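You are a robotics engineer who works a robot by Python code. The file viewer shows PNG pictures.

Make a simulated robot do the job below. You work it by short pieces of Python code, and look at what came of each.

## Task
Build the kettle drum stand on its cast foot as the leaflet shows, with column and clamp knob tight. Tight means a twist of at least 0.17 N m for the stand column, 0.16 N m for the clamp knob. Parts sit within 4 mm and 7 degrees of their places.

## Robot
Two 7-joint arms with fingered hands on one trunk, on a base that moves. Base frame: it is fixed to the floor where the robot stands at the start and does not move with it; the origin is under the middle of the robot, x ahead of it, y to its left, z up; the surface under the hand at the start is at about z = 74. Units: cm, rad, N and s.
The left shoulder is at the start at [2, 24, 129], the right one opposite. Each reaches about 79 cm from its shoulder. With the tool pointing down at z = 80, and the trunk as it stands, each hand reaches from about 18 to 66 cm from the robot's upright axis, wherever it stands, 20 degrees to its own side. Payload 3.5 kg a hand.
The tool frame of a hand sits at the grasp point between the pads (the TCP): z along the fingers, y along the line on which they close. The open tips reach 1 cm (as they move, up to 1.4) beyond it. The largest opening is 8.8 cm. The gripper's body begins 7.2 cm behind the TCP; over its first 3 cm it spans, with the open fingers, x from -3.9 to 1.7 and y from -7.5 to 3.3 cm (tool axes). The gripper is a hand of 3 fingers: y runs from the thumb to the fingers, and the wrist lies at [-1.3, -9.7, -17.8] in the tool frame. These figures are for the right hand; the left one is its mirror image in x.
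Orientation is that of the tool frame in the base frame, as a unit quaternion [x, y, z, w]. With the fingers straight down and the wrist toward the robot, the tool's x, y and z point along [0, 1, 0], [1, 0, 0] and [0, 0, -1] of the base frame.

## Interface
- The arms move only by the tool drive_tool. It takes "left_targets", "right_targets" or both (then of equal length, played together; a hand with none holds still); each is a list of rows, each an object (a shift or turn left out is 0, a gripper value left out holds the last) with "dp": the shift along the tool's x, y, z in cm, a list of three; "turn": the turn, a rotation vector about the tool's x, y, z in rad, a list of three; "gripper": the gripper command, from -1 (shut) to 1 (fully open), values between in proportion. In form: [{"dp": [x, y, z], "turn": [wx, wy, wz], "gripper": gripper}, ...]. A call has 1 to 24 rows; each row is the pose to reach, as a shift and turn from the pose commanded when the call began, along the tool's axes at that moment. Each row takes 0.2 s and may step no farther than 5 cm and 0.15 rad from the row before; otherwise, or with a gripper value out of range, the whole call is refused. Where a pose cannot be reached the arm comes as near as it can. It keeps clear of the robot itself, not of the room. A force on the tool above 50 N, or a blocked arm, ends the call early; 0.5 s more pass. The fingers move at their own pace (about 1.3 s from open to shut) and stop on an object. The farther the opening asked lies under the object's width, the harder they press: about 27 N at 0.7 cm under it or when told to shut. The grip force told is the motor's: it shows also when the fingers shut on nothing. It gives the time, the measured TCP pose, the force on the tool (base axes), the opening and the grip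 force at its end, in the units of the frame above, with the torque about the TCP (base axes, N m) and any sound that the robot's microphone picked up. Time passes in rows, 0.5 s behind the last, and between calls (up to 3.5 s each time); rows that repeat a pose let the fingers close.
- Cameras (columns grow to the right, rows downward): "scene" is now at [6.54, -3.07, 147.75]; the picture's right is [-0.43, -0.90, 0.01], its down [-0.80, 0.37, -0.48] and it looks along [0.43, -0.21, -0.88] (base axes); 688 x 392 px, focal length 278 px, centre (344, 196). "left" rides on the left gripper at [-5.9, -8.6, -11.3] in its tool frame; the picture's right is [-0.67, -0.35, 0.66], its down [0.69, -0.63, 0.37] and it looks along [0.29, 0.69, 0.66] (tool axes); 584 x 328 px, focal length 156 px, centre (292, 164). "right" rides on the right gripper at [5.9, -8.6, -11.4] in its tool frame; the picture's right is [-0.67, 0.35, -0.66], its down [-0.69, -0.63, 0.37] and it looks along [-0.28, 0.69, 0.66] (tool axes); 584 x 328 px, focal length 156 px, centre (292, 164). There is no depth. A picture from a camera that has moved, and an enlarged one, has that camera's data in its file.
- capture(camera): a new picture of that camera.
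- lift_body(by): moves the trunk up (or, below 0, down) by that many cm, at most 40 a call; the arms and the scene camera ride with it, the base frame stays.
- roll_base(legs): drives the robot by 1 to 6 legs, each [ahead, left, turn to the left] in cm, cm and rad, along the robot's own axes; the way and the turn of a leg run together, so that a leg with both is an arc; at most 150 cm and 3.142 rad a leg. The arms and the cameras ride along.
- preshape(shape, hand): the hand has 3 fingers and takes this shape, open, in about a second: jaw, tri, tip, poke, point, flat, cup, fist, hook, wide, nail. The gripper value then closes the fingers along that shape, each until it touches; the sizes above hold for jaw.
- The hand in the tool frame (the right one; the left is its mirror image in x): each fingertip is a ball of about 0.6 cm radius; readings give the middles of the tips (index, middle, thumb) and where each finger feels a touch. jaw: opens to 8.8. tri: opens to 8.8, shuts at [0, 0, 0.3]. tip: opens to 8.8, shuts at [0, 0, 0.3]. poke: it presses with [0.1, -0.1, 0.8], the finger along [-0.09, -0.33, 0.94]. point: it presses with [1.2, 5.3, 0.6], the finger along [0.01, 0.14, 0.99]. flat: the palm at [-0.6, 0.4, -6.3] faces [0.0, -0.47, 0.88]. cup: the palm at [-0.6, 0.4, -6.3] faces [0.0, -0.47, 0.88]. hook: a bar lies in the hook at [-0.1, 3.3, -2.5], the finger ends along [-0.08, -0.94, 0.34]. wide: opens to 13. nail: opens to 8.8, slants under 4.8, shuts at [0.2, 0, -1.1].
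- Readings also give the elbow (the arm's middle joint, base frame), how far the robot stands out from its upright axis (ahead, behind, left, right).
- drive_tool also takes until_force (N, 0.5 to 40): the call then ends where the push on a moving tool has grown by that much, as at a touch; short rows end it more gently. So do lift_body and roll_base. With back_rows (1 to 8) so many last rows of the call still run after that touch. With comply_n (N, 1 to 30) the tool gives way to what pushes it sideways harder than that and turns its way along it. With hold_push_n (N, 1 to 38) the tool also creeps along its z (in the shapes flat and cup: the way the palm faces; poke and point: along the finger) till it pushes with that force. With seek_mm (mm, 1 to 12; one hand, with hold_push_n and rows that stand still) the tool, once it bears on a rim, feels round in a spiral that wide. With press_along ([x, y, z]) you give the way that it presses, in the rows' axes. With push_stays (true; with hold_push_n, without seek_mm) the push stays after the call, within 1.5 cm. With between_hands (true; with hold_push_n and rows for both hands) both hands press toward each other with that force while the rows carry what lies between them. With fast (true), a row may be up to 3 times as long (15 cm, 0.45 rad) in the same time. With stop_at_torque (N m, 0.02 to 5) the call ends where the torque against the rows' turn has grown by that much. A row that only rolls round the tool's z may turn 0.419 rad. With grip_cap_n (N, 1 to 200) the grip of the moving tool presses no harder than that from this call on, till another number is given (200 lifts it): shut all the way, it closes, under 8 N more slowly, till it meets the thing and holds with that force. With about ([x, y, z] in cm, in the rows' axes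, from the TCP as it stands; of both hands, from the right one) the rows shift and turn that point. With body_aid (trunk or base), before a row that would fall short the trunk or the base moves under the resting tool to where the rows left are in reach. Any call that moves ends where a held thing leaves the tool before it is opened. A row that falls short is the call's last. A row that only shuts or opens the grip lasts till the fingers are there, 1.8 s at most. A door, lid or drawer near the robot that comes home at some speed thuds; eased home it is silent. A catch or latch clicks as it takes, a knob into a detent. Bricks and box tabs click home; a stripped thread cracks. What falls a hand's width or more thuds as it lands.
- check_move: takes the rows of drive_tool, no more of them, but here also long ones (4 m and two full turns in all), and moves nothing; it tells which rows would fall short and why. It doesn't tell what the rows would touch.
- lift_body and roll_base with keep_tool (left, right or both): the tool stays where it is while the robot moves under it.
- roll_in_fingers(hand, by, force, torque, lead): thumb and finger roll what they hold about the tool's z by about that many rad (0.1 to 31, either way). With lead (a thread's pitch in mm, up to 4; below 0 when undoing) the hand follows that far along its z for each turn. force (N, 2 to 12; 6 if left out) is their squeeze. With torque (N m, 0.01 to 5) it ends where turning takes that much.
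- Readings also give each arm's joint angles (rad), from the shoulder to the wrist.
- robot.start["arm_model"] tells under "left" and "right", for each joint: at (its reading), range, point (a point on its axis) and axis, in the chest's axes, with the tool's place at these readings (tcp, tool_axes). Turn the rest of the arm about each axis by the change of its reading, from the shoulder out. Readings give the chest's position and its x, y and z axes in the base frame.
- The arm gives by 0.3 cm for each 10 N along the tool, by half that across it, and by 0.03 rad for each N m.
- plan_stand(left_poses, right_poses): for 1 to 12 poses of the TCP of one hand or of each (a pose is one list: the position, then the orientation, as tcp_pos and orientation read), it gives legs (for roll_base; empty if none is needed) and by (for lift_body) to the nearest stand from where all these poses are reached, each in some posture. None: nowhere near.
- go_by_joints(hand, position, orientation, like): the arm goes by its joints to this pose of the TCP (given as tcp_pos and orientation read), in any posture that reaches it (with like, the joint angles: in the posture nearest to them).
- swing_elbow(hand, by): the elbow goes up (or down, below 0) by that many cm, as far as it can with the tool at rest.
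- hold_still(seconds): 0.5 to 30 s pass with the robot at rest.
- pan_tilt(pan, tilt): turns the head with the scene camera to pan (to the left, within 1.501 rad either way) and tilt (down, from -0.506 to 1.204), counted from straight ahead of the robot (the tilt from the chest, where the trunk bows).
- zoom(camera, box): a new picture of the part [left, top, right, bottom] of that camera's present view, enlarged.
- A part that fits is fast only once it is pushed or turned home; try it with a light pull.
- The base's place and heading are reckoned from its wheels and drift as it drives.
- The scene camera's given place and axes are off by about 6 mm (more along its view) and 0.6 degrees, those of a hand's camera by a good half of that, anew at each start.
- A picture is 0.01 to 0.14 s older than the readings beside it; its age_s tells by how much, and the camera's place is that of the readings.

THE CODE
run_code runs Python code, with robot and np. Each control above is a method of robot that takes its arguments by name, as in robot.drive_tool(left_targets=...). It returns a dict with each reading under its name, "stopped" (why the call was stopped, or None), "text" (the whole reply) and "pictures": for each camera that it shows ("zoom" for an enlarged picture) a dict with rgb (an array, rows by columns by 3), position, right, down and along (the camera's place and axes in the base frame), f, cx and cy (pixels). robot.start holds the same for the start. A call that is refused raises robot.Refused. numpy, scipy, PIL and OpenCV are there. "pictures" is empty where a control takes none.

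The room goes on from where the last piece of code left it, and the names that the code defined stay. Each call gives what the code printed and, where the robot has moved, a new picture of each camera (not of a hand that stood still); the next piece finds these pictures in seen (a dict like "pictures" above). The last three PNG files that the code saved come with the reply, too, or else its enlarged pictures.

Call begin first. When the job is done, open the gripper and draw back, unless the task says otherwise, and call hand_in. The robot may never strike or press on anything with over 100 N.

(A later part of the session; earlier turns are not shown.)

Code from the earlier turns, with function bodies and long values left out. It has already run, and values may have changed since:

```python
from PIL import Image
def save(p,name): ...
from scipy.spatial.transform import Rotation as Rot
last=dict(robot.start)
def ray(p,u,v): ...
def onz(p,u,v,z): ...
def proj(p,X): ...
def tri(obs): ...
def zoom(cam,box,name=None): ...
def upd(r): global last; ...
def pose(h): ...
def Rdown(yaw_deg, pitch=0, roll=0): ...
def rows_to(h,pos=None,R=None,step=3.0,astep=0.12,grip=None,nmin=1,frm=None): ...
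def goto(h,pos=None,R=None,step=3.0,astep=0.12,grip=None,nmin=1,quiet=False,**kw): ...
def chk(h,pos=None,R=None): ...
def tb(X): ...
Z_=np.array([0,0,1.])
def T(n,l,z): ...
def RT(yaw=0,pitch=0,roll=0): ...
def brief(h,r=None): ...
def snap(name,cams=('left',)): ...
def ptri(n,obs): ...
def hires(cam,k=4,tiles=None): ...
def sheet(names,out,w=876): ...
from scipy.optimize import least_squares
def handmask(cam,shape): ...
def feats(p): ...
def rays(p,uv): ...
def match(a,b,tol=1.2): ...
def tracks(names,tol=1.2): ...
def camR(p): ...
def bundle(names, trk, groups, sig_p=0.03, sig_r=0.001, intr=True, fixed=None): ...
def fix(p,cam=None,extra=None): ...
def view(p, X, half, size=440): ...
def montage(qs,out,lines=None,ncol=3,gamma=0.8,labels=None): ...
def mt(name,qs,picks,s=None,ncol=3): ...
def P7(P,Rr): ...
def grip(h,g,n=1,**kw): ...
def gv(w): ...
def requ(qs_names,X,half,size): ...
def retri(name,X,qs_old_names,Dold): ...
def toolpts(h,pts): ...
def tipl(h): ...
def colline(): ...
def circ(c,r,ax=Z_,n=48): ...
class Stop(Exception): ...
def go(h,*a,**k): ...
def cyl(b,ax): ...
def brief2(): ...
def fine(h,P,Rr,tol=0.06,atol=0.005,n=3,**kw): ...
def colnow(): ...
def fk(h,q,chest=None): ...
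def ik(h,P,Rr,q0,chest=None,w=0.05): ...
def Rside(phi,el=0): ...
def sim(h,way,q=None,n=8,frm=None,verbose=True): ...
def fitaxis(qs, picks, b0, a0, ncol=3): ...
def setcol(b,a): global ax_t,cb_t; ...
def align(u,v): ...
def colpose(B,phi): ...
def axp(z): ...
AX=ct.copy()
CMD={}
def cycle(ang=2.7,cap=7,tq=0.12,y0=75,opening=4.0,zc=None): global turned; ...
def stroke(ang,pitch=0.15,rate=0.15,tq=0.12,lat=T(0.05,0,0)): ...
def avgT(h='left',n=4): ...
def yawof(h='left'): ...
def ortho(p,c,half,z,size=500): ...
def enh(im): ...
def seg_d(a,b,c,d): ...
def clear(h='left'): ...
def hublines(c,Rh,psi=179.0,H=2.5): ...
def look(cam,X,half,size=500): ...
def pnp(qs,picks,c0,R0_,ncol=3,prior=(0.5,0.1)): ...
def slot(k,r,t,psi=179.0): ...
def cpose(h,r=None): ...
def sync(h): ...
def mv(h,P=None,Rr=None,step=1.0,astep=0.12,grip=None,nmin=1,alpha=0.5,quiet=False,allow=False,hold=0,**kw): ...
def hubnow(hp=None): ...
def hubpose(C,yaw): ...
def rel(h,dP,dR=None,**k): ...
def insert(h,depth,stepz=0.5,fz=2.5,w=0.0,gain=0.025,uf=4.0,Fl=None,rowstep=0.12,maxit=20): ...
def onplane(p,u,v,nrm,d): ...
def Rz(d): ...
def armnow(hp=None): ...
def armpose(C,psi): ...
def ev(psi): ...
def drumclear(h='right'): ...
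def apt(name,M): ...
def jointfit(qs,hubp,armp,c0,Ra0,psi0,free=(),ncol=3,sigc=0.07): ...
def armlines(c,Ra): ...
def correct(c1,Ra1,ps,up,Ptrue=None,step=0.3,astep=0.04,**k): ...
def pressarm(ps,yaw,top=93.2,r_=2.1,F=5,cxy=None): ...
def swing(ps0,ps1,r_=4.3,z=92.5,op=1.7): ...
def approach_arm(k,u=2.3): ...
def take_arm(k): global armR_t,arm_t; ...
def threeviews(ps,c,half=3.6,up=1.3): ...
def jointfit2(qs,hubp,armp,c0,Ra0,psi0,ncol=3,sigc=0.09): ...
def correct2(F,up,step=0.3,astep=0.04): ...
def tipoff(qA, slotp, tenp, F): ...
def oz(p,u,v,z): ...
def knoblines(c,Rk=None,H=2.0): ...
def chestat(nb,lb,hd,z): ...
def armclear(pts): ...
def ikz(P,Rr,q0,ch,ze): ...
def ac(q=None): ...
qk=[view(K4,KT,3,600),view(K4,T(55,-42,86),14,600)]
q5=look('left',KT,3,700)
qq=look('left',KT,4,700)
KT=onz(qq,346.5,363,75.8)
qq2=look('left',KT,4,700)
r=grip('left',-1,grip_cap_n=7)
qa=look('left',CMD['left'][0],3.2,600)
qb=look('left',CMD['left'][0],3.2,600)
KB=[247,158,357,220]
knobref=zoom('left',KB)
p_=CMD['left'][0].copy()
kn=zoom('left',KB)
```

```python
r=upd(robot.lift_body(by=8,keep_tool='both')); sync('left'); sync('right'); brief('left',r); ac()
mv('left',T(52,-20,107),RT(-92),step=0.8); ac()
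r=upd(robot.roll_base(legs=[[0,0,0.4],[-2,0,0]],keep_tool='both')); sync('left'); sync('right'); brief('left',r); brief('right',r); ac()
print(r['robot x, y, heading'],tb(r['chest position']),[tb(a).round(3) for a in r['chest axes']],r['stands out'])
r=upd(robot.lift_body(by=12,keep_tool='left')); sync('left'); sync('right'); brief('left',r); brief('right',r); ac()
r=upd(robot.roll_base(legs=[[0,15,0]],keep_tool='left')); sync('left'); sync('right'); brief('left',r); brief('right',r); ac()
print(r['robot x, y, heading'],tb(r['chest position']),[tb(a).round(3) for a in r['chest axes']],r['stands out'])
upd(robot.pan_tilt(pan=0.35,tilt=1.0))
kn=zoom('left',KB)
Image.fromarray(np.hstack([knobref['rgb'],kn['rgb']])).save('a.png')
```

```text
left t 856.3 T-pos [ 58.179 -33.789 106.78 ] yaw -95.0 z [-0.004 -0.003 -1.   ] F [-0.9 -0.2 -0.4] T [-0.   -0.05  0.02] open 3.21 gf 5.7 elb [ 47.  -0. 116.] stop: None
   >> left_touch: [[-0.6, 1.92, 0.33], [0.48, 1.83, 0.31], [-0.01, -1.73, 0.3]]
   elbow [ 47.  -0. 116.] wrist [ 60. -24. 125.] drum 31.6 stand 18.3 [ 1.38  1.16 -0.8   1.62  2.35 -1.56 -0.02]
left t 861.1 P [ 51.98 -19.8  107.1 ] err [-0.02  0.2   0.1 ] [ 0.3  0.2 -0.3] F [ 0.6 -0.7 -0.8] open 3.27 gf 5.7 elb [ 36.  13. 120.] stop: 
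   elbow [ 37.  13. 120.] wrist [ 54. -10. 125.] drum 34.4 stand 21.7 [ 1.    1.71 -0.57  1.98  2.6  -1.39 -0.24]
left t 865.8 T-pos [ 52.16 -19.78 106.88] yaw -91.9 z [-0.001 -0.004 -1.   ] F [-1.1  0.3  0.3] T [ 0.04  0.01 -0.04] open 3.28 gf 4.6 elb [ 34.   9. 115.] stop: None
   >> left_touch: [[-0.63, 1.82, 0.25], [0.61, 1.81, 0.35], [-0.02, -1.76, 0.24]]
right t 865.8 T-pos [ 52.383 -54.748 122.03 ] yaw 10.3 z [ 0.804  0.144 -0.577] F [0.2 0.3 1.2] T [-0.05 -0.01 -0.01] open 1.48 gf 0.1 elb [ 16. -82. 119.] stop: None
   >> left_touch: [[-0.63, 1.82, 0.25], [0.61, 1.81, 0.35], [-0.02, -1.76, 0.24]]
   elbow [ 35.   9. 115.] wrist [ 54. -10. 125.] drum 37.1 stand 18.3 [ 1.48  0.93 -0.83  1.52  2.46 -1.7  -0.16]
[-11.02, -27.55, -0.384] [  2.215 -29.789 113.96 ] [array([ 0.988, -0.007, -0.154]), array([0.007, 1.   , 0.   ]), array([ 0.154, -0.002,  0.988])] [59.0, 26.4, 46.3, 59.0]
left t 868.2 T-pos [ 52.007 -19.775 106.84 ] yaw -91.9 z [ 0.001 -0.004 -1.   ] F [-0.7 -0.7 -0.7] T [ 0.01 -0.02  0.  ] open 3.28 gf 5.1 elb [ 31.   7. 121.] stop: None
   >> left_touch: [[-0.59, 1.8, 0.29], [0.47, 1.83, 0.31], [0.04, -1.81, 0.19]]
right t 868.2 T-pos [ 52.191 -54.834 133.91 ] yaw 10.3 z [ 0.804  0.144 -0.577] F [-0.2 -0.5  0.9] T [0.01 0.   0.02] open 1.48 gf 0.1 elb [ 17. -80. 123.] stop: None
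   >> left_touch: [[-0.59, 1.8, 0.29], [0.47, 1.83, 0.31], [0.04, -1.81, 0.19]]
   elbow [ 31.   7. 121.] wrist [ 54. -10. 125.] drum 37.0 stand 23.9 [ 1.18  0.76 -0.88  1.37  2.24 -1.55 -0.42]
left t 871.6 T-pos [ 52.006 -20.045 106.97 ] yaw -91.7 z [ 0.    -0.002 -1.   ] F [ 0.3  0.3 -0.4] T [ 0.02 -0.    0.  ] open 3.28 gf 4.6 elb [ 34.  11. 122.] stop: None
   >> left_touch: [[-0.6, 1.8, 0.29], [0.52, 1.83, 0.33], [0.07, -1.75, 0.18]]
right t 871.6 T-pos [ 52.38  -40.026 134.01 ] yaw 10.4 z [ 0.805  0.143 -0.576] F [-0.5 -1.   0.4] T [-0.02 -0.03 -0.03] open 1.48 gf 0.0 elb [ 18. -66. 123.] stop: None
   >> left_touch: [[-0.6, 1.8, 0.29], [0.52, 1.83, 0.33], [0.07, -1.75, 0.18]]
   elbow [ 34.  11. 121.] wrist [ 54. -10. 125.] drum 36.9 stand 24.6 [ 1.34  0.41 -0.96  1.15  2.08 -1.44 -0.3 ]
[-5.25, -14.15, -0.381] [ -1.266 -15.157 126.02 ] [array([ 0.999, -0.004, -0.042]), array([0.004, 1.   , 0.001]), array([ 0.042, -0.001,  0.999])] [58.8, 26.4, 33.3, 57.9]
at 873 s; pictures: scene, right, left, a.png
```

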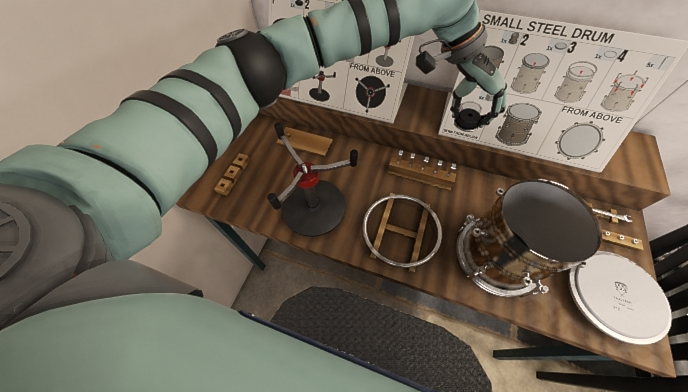

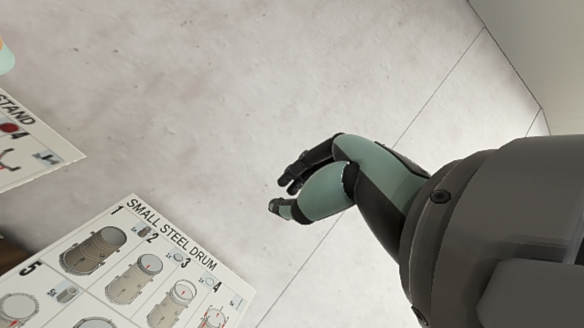

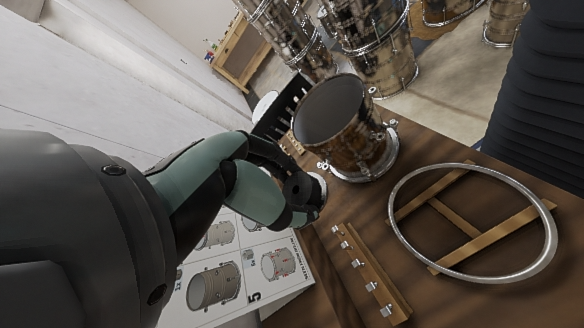

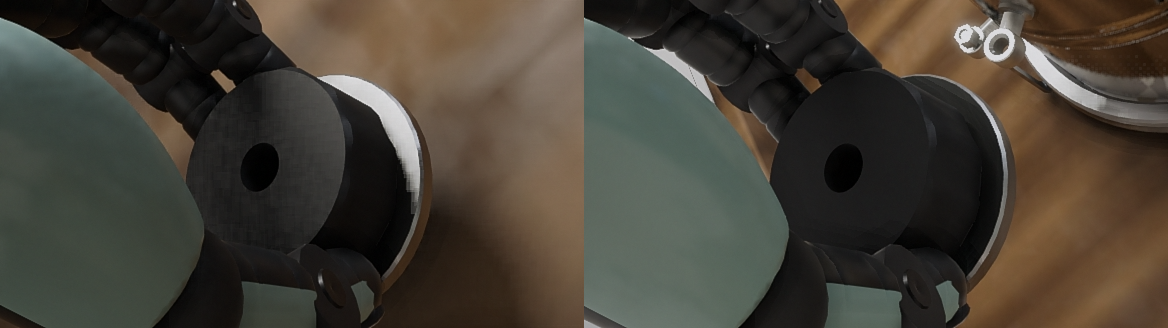

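```python
r=upd(robot.swing_elbow(hand='left',by=-7)); sync('left'); ac()
mv('left',T(46,-3,106),RT(-80),step=0.8); ac()
mv('left',np.r_[AX[:2],102],RT(-70),step=0.8); ac()
mv('right',T(44,-18,112),RT(45,-35),step=2.0); print(drumclear())
mv('right',T(48,-10,99),RT(45,-35),step=1.2,until_force=6); print(drumclear())
Xr=axp(94.1)
qr=[look('left',Xr,2.5,600),look('right',Xr,2.5,600),look('scene',Xr,2.5,600)]
montage(qr,'a.png',lines=[[Xr]])
```

```text
   elbow [ 32.   6. 115.] wrist [ 53. -10. 125.] drum 36.6 stand 18.2 [ 1.14  0.14 -0.4   1.14  1.75 -1.92 -0.17]
left t 879.8 P [ 45.92  -2.81 106.14] err [-0.08  0.19  0.14] [ 0.2  0.1 -0.1] F [-0.2  0.3 -0.7] open 3.13 gf 5.0 elb [ 25.  22. 110.] stop: 
   elbow [ 25.  22. 110.] wrist [ 46.   7. 124.] drum 47.6 stand 17.3 [ 0.77  0.61 -0.35  1.77  1.96 -1.95  0.1 ]
left t 884.1 P [ 40.21  10.02 101.99] err [ 0.03  0.32 -0.01] [ 0.1  0.1 -0.2] F [-0.2  0.1 -0.1] open 3.17 gf 6.8 elb [ 14.  30. 107.] stop: 
   elbow [ 14.  30. 107.] wrist [ 38.  20. 120.] drum 56.6 stand 21.7 [ 0.36  0.82 -0.07  1.98  2.   -1.9  -0.01]
right t 888.5 P [ 43.95 -17.99 112.15] err [-0.05  0.01  0.15] [0.1 0.1 0. ] F [ 0.3 -0.4  0.1] open 1.48 gf 0.1 elb [ 23. -58. 113.] stop: 
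21.9
right t 895.2 P [ 48.03 -10.03  98.96] err [ 0.03 -0.03 -0.04] [0.2 0.2 0.1] F [ 0.3 -0.1 -0.6] open 1.48 gf 0.0 elb [ 23. -49. 105.] stop: 
11.9
at 895 s; pictures: scene, right, left, a.png
```

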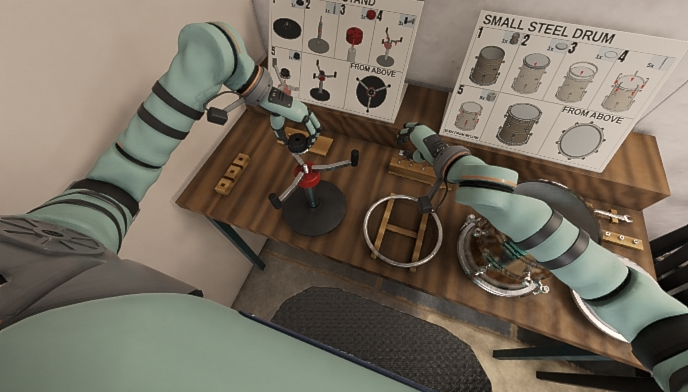

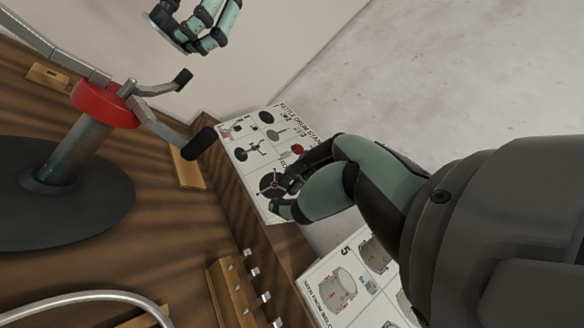

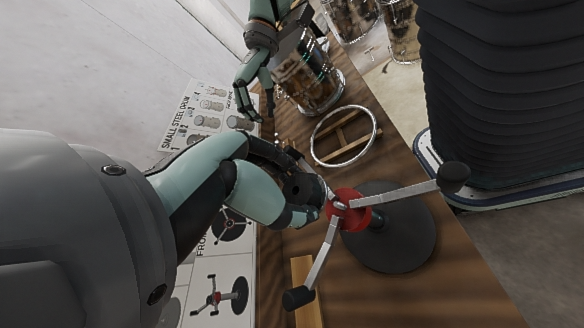

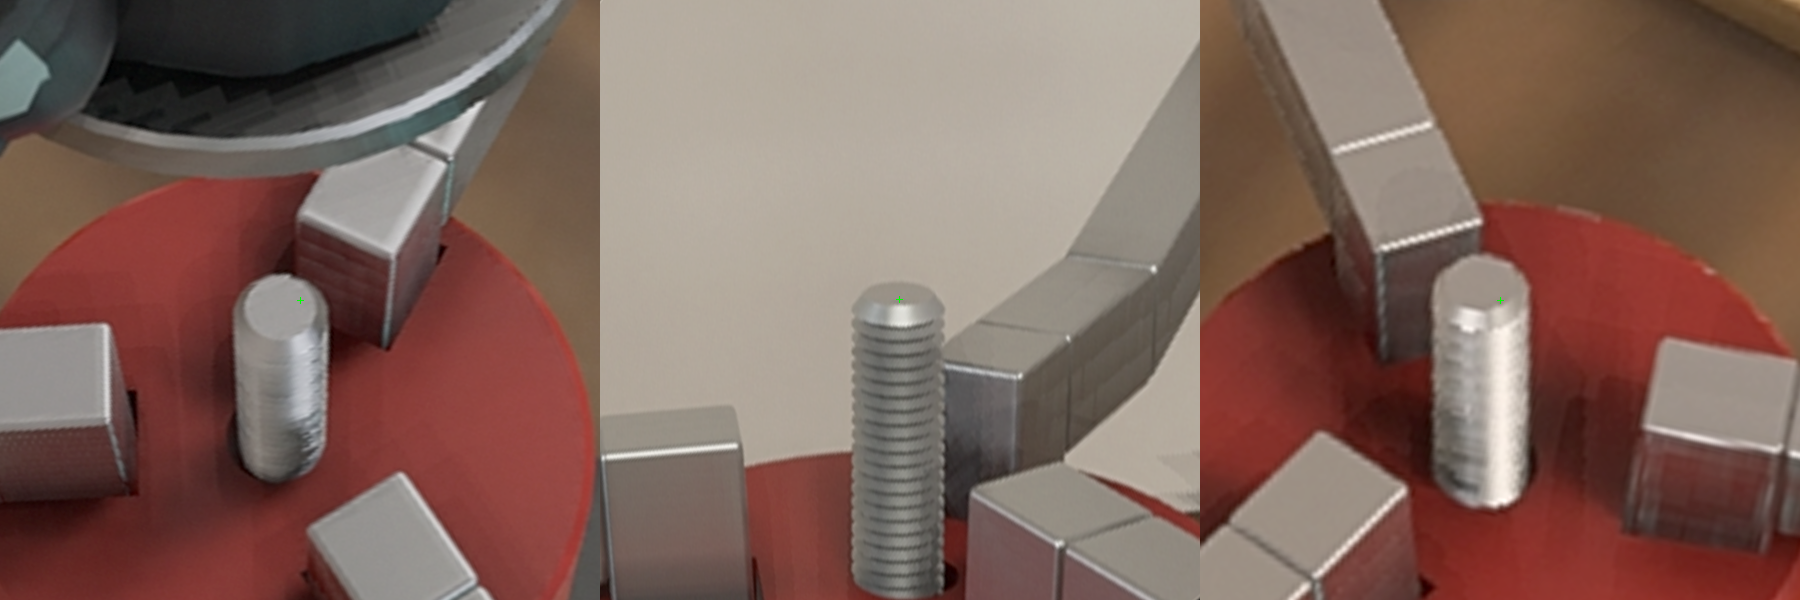

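```python
RTOP=mt('rod top',qr,[(281,305),(898,294),(1480,283)])
r=upd(robot.swing_elbow(hand='right',by=9)); sync('right'); print(drumclear())
Pk=CMD['left'][0]-Z_*0.5
qn=[look('left',Pk,3.2,600),look('right',Pk,3.2,600),look('scene',Pk,3.2,600)]
ph,Rh_=qn[0]['hand']; print(tb(ph))
kc=ph+Rh_.apply([0,0,-0.4])
montage(qn,'a.png',gamma=0.6)
montage(qn,'b.png',lines=knoblines(kc,H=1.8),gamma=0.6)
```

```text
rod top [40.22  9.89 94.11] [0.03 0.03 0.04]
14.5
[ 40.23   10.11  101.863]
at 896 s; pictures: scene, a.png, b.png
```

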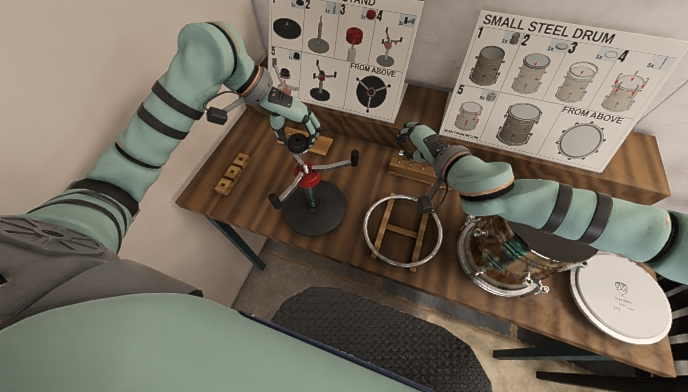

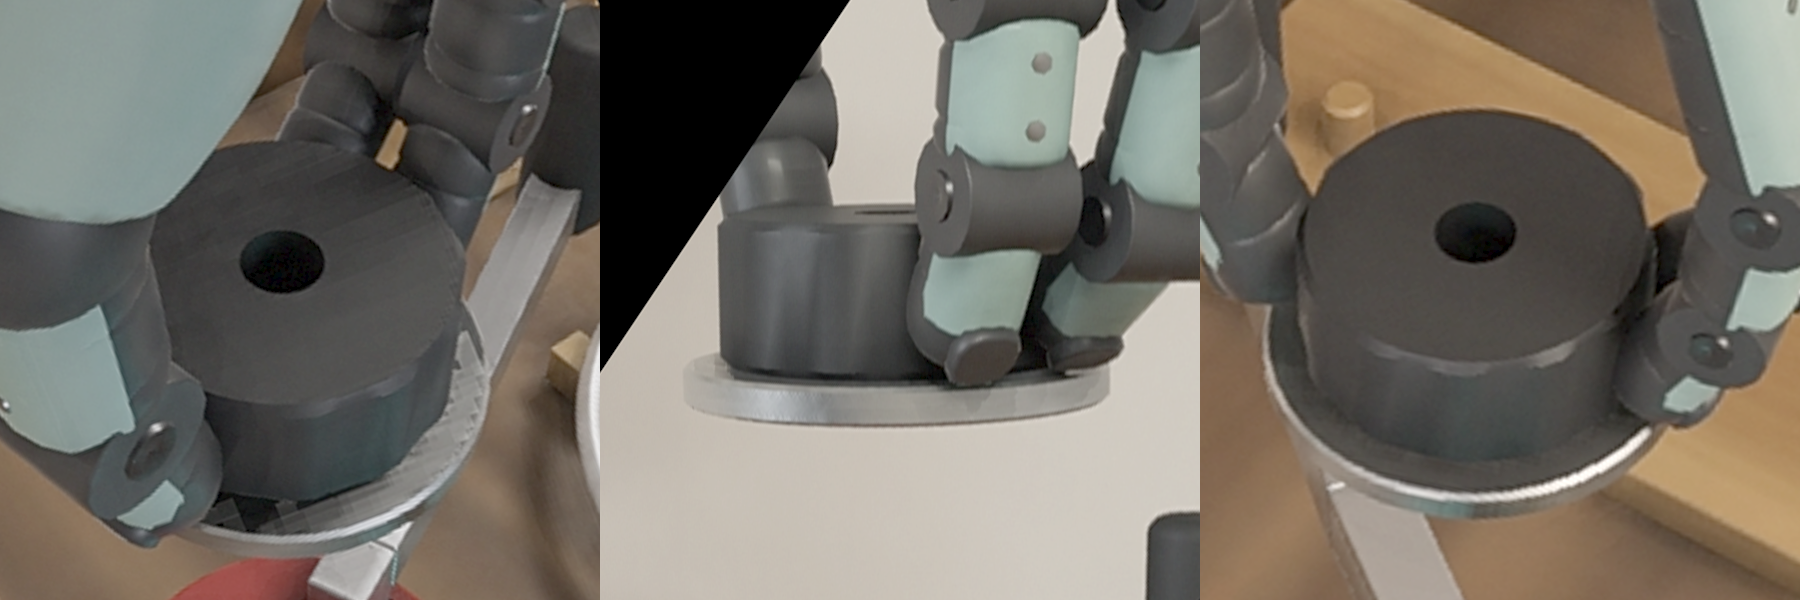

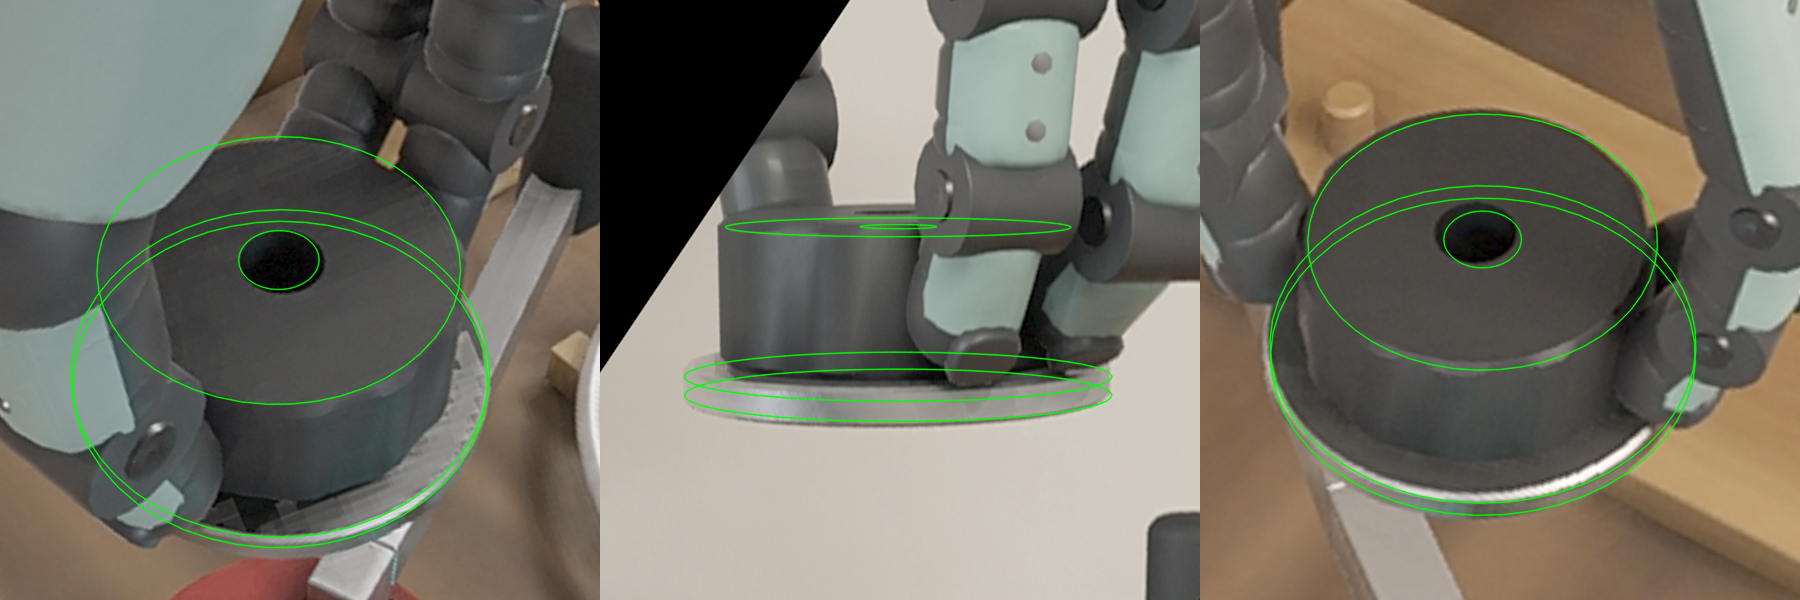

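```python
def knoblines(c,Rk=None,H=2.0):
    Rk=Rk or Rot.identity(); a=np.linspace(0,2*np.pi,50); cc=lambda r,z: c+Rk.apply(np.c_[r*np.cos(a),r*np.sin(a),z+0*a])
    return [cc(1.8,0),cc(0.42,0),cc(2.3,-H),cc(2.3,-H+0.4)]
def circfit(qs,pk,x0):
    S_=qs[0]['rgb'].shape[0]; a=np.linspace(0,2*np.pi,720)
    def f(x):
        Rk=Rot.from_rotvec(T(x[3],x[4],0)); out=[]
        for (r_,z_),pts in pk.items():
            for u,v in pts:
                i=int(u//S_); c=x[:3]+x[5+3*i:8+3*i]
                uv=proj(qs[i],c+Rk.apply(np.c_[r_*np.cos(a),r_*np.sin(a),z_+0*a]))
                d=uv-[u%S_+.5,v+.5]; j=np.argmin((d**2).sum(1)); t=uv[(j+1)%720]-uv[j-1]; t/=np.linalg.norm(t); out.append((d[j][0]*t[1]-d[j][1]*t[0])/1.5)
        return np.r_[out,x[5:8]/0.005,x[8:]/0.12]
    s=least_squares(f,np.r_[x0,0,0,np.zeros(9)],diff_step=None); print('res',s.fun[:-9].round(1)); return s.x
pk={(0.42,0):[(240,262),(325,262),(282,231),(282,293),(1435,232),(1517,232),(1476,202),(1476,262)],
    (2.3,-2.0):[(685,404),(760,420),(850,425),(950,423),(1050,414),(1108,397),(1480,519),(1380,497),(1580,499),(280,555),(380,533)],
    (1.8,0):[(1480,110),(1400,128),(1570,134),(1480,361),(1390,340),(1570,338),(280,140),(380,167),(280,405),(400,368),(722,220),(800,223),(900,223),(860,204)]}
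x=circfit(qn,pk,kc); Rk=Rot.from_rotvec(T(x[3],x[4],0)); print(tb(x[:3]),np.degrees(x[3:5]),x[8:].round(2))
montage(qn,'b.png',lines=lambda i:knoblines(x[:3]+x[5+3*i:8+3*i],Rk),gamma=0.6)
knob_t=Rh_.inv().apply(x[:3]-ph); knobax_t=Rh_.inv().apply(Rk.apply([0,0,-1])); print(knob_t,knobax_t)
Pz=np.r_[RTOP[:2],95.6]
q=sim('left',[(Pz,RT(0)),(Pz,RT(75)),(Pz,RT(0)),(Pz,RT(-80)),(Pz,RT(-160))],n=2)
```

```text
res [ 0.3  2.2  0.6  0.1  1.7  0.4  1.   0.1 -1.2 -1.7 -0.6 -0.2  0.1  0.1  0.1 -2.3  0.1 -0.6 -1.3 -0.1 -2.1 -2.9  0.4 -2.3 -0.3  0.4 -2.   1.  -0.1
  2.2  0.6  1.2  1.7]
[ 40.29   10.032 102.119] [-0.415 -1.25 ] [-0.02  0.22  0.28  0.24  0.21 -0.07]
[ 0.029  0.092 -0.256] [0.02  0.018 1.   ]
0.00 [ 0.19  0.66 -0.03  2.17  1.45 -1.82  0.48] elb [ 10.  27. 103.] wr [ 33.  17. 117.] cam [ 30.  10. 110.]
0.00 [ 0.12  0.41 -0.11  2.24  0.9  -1.96  1.  ] elb [ 8. 21. 98.] wr [ 31.  11. 113.] cam [ 32.   4. 107.]
-- 70.23323444581526
0.00 [ 0.17  0.05 -0.12  2.2   0.42 -2.3   1.47] elb [ 9. 10. 96.] wr [ 32.   5. 113.] cam [ 37.  -0. 107.]
0.00 [ 0.3  -0.25 -0.    1.99  0.02 -2.49  1.93] elb [12.  1. 98.] wr [ 36.   1. 113.] cam [ 44.   0. 107.]
-- 75.00000000000001
0.00 [ 0.16  0.04 -0.12  2.2   0.42 -2.3   1.46] elb [ 9. 10. 96.] wr [ 32.   5. 113.] cam [ 37.  -0. 107.]
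0.00 [ 0.11  0.31 -0.05  2.24  0.87 -2.    0.92] elb [ 8. 18. 97.] wr [ 31.  11. 113.] cam [ 32.   4. 107.]
-- 75.00000000000001
0.00 [ 0.15  0.43  0.07  2.1   1.41 -1.93  0.25] elb [ 9. 22. 99.] wr [ 34.  17. 113.] cam [ 30.  11. 107.]
0.00 [ 0.31  0.55  0.02  1.83  1.96 -2.16 -0.22] elb [ 14.  24. 102.] wr [ 40.  20. 113.] cam [ 33.  17. 107.]
-- 79.99999999999999
0.00 [ 0.53  0.67 -0.23  1.58  2.43 -2.47 -0.54] elb [ 19.  26. 107.] wr [ 46.  18. 113.] cam [ 39.  20. 107.]
0.00 [ 0.78  0.76 -0.64  1.44  2.79 -2.77 -0.84] elb [ 24.  25. 112.] wr [ 50.  12. 113.] cam [ 46.  18. 107.]
-- 80.00000000000001
at 896 s; pictures: b.png
```

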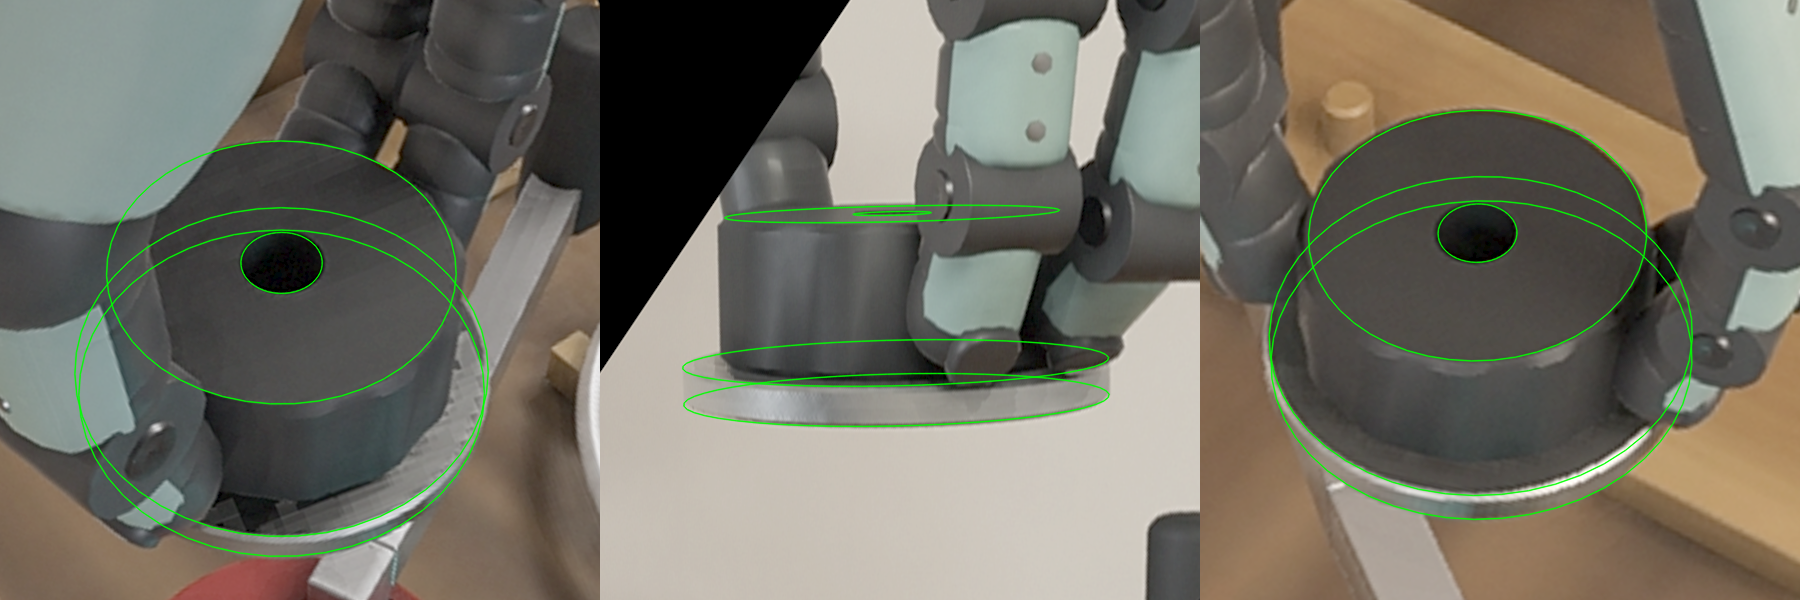

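```python
def align(a,b):
    a=np.array(a,float)/np.linalg.norm(a); b=np.array(b,float)/np.linalg.norm(b); v=np.cross(a,b); s=np.linalg.norm(v)
    return Rot.from_rotvec(v/s*np.arctan2(s,a@b)) if s>1e-9 else Rot.identity()
Rc=align(knobax_t,[0,0,1])   # tool-frame correction
kb_t=knob_t+2.0*knobax_t
def kpose(yaw,zb):
    Rr=RT(yaw)*Rc; return np.r_[RTOP[:2],zb]-Rr.apply(kb_t),Rr
mv('left',*kpose(0,98.5),astep=0.1,step=0.6); mv('left',*kpose(70,98.0),astep=0.1,step=0.6); mv('left',*kpose(70,96.1),step=0.3,until_force=2.5); ac()
Xk=np.r_[RTOP[:2],95.3]
qn=[look('left',Xk,4,600),look('right',Xk,4,600),look('scene',Xk,4,600)]
montage(qn,'a.png',gamma=0.6)
kn=zoom('left',KB)
Image.fromarray(np.hstack([knobref['rgb'],kn['rgb']])).save('b.png')
```

```text
left t 900.2 P [ 40.06   9.9  100.17] err [-0.06  0.04 -0.08] [-0.3 -0.2  0. ] F [-0.2 -0.1 -0.1] open 3.34 gf 5.5 elb [ 11.  27. 104.] stop: 
left t 903.3 P [40.23  9.74 99.68] err [ 0.02 -0.04 -0.06] [-0.1 -0.3 -1. ] F [-0.3  0.1  0. ] open 3.08 gf 4.7 elb [14.  3. 98.] stop: 
left t 905.2 P [40.18  9.8  97.94] err [-0.04  0.02  0.1 ] [ 0.  -0.2 -0.6] F [-0.1 -0.   0.1] open 3.08 gf 5.4 elb [13.  5. 97.] stop: 
   elbow [13.  5. 98.] wrist [ 35.   2. 116.] drum 39.0 stand 13.0 [ 0.31 -0.1  -0.09  2.09  0.48 -2.84  2.2 ]
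at 905 s; pictures: scene, left, a.png, b.png
```

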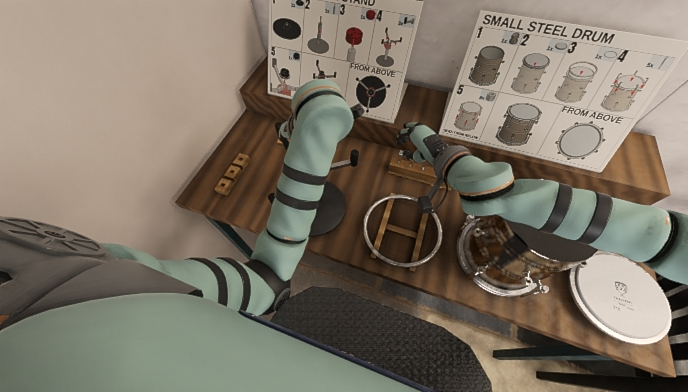

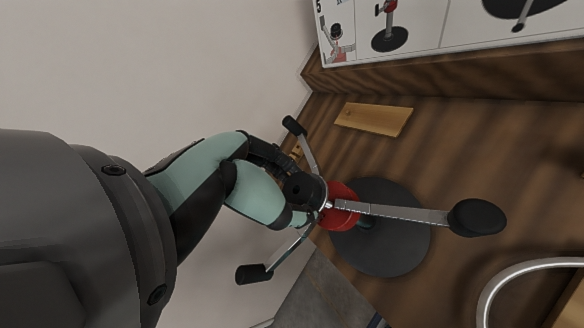

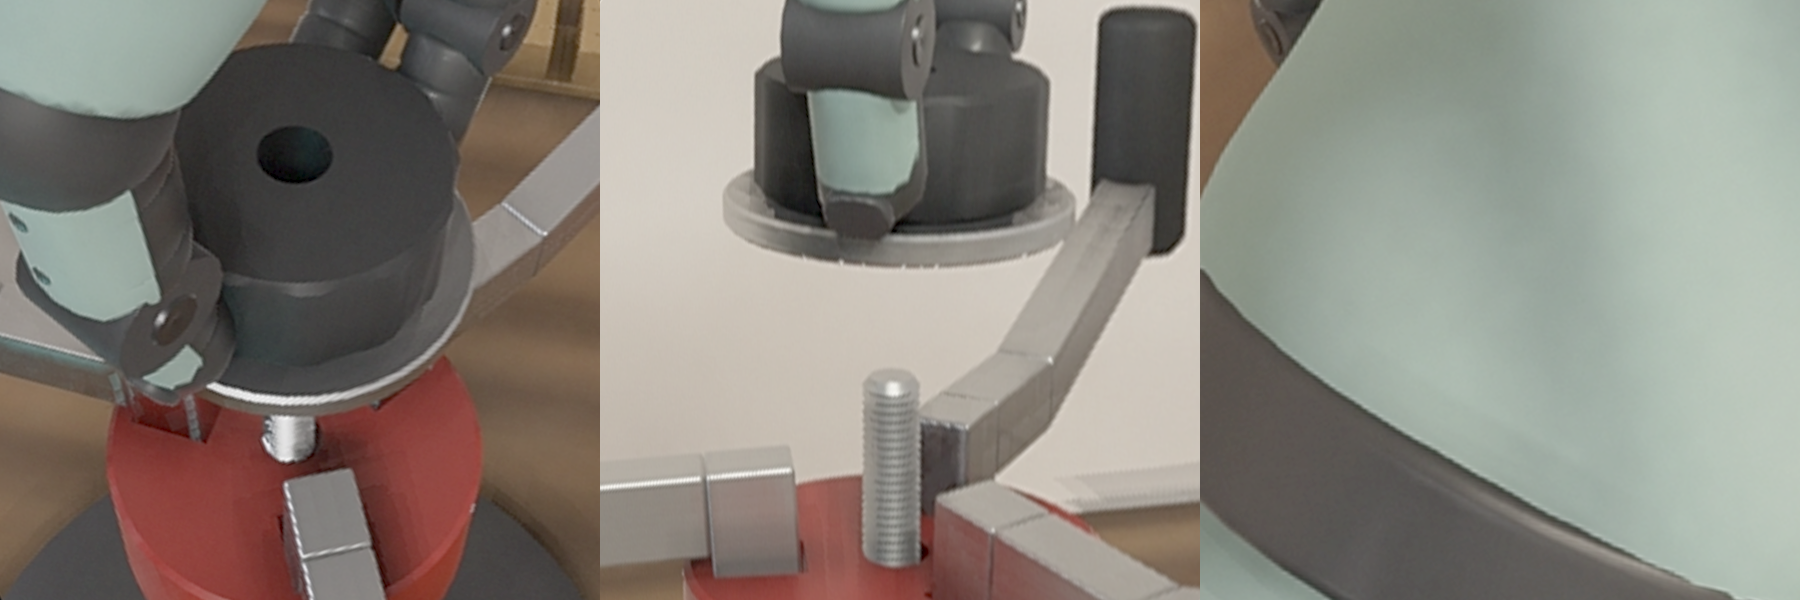

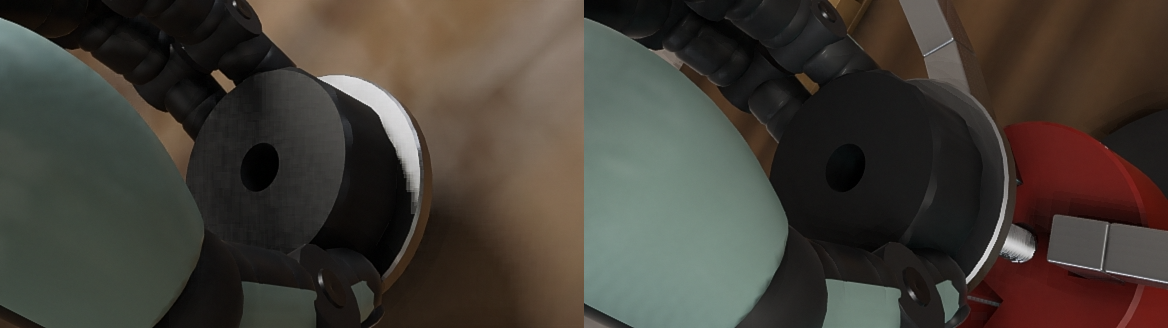

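```python
mv('left',*kpose(-20,96.1),astep=0.1,step=0.6); ac()
qn=[look('left',Xk,4,600),look('right',Xk,4,600),look('scene',Xk,4,600)]
montage(qn,'a.png',gamma=0.6)
print([tb(q_['position']).round(1) for q_ in qn],last['left_fingertips'],last.get('left_touch'))
```

```text
left t 908.8 P [40.26  9.94 97.86] err [0.14 0.05 0.02] [ 0.   0.1 -0.2] F [0.3 0.1 0.3] open 3.04 gf 7.2 elb [ 10.  29. 104.] stop: 
   elbow [ 10.  29. 104.] wrist [ 32.  15. 116.] drum 51.3 stand 17.7 [ 0.18  0.76 -0.16  2.22  1.26 -1.73  0.82]
[array([ 30.7,   7.8, 109.3]), array([ 34.5, -15.6, 103.7]), array([  8.3, -11.9, 143.9])] [[-0.68, 2.26, 0.3], [0.72, 2.12, 0.36], [-0.01, -2.21, 0.33]] [[-0.64, 1.87, 0.29], [0.57, 1.79, 0.3], [0.05, -1.89, 0.32]]
at 909 s; pictures: scene, left, a.png
```

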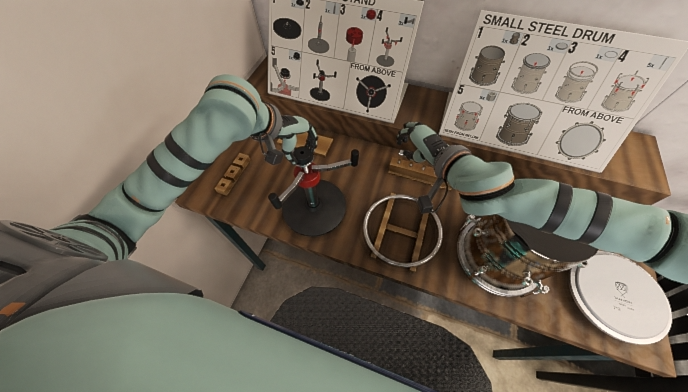

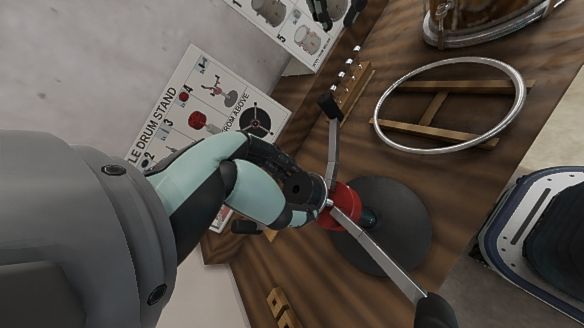

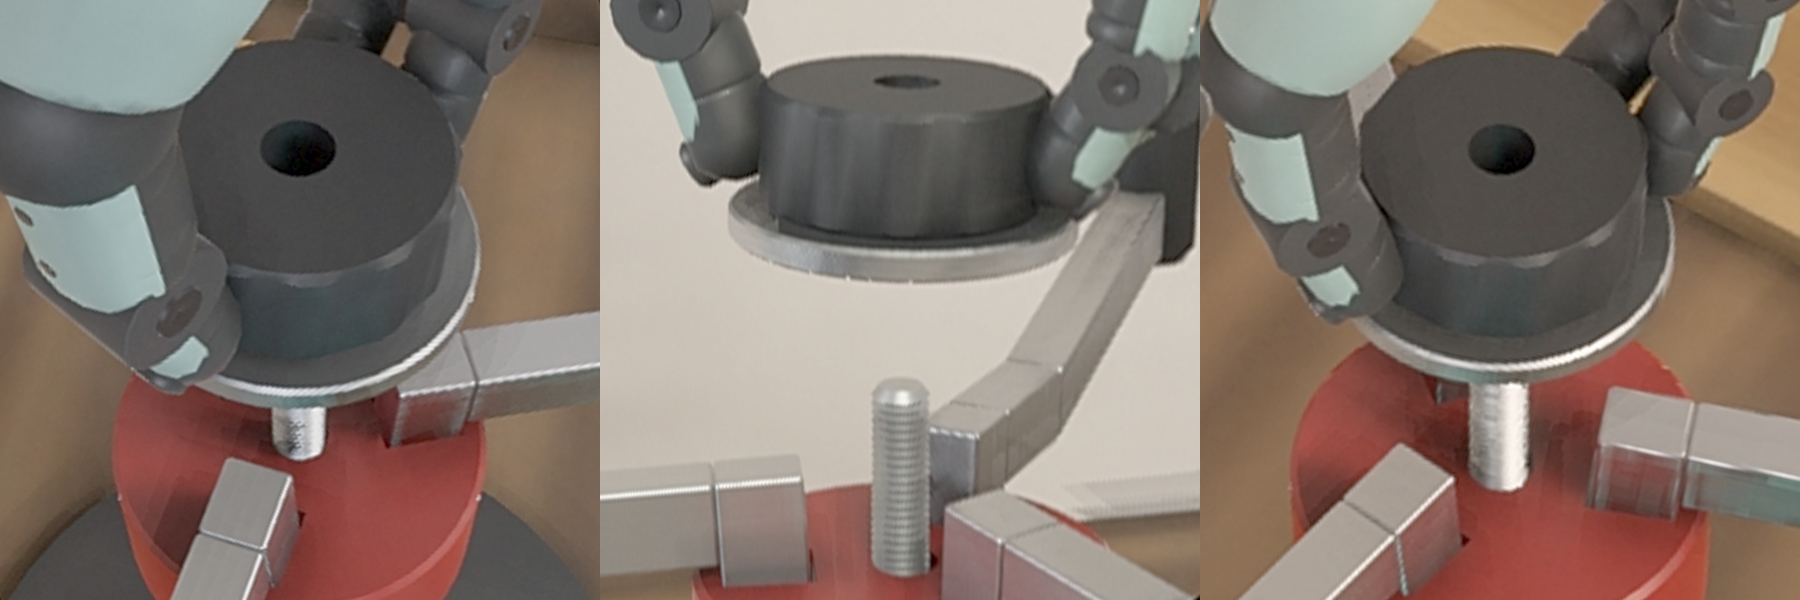

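```python
pk={(0.42,0):[(260,149),(336,149),(298,120),(298,177),(1468,150),(1535,150),(1502,124),(1502,175),(874,80),(940,82)],
    (2.3,-2.0):[(730,232),(780,266),(850,279),(912,282),(980,278),(1040,264),(1500,384),(1420,368),(1590,364),(300,409),(400,387),(220,394)],
    (1.8,0):[(1500,46),(1420,65),(1500,255),(1590,230),(1420,236),(270,42),(300,273),(400,245),(250,268),(900,55),(900,113),(800,104),(1000,107),(820,60),(1000,65)]}
x=circfit(qn,pk,np.r_[RTOP[:2],98.1]); Rk=Rot.from_rotvec(T(x[3],x[4],0)); print(tb(x[:3]),np.degrees(x[3:5]),x[8:].round(2))
montage(qn,'b.png',lines=lambda i:knoblines(x[:3]+x[5+3*i:8+3*i],Rk),gamma=0.6)
ph,Rh_=qn[0]['hand']
print(Rh_.inv().apply(x[:3]-ph),Rh_.inv().apply(Rk.apply([0,0,-1])))
```

```text
res [ 1.3  0.7  1.   0.7  0.4  0.9 -0.2  1.4  0.5  1.1 -0.  -0.3 -0.  -0.  -0.1 -1.2 -0.3 -0.7 -0.9 -0.1  1.7 -0.6 -0.9 -0.7 -0.5 -1.2  0.1 -0.5 -0.5
 -0.5  0.   0.7  0.6  1.9  0.6  0.6 -0.3]
[40.326  9.926 98.197] [-0.001  0.706] [ 0.02  0.06  0.02  0.11  0.04 -0.05]
[ 0.001  0.062 -0.334] [0.016 0.008 1.   ]
at 909 s; pictures: b.png
```

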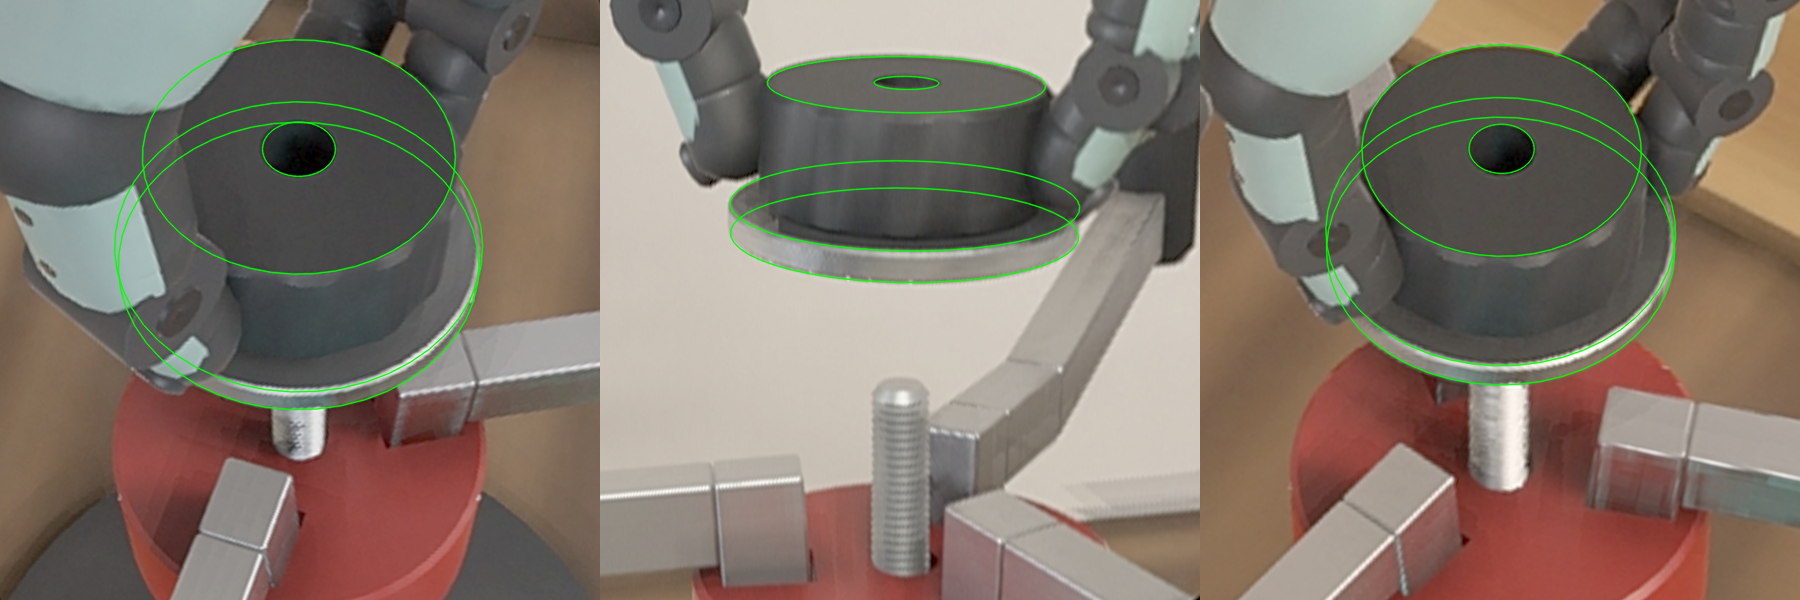

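```python
knob_t=Rh_.inv().apply(x[:3]-ph); knobax_t=Rh_.inv().apply(Rk.apply([0,0,-1])); kb_t=knob_t+2.0*knobax_t
rel('left',T(-0.06,0,-1.5),Rk.inv(),step=0.2,until_force=2.5)
Xk=np.r_[RTOP[:2],94.4]
qn=[look('left',Xk,3.2,600),look('right',Xk,3.2,600),look('scene',Xk,3.2,600)]
montage(qn,'a.png',gamma=0.6)
```

```text
left t 910.9 P [39.98  9.89 96.35] err [-0.15 -0.03 -0.01] [0.2 0.3 0.1] F [ 0.6  0.1 -0.3] open 3.05 gf 6.5 elb [  9.  28. 104.] stop:
at 911 s; pictures: scene, left, a.png
```

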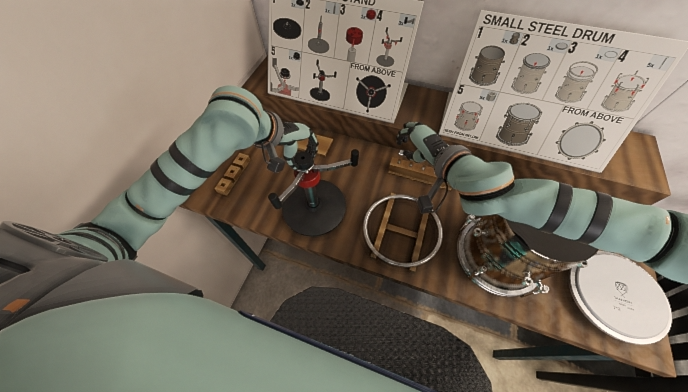

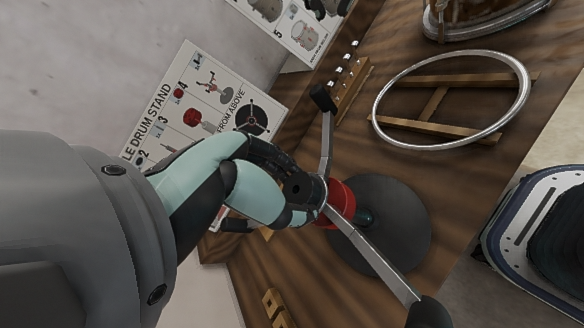

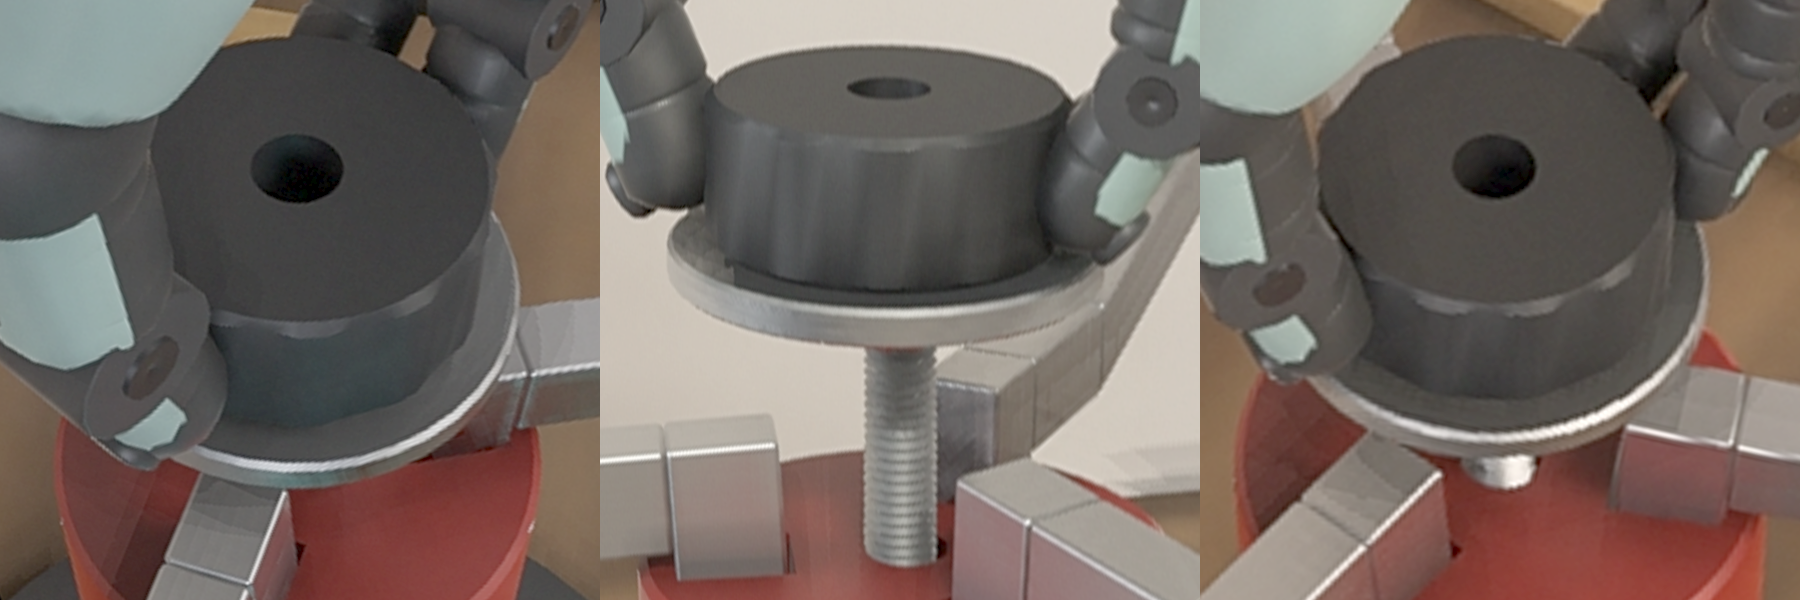

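```python
rel('left',T(0.14,-0.01,0),step=0.07)
q1=[look('right',Xk,3.2,600),look('scene',Xk,3.2,600)]
rel('left',T(0,0,-0.35),step=0.07,until_force=2.0,allow=True)
montage(q1+[look('right',Xk,3.2,600)],'a.png',gamma=0.6)
```

```text
left t 911.8 P [40.13  9.98 96.37] err [-0.14  0.08  0.01] [0.2 0.3 0. ] F [ 0.8 -0.  -0.9] open 3.11 gf 6.9 elb [  9.  28. 104.] stop: 
left t 913.1 P [40.25  9.94 96.  ] err [-0.02  0.03 -0.  ] [0.1 0.4 0.1] F [-0.4  0.5 -0.6] open 3.11 gf 6.5 elb [  9.  28. 104.] stop:
at 913 s; pictures: scene, left, a.png
```

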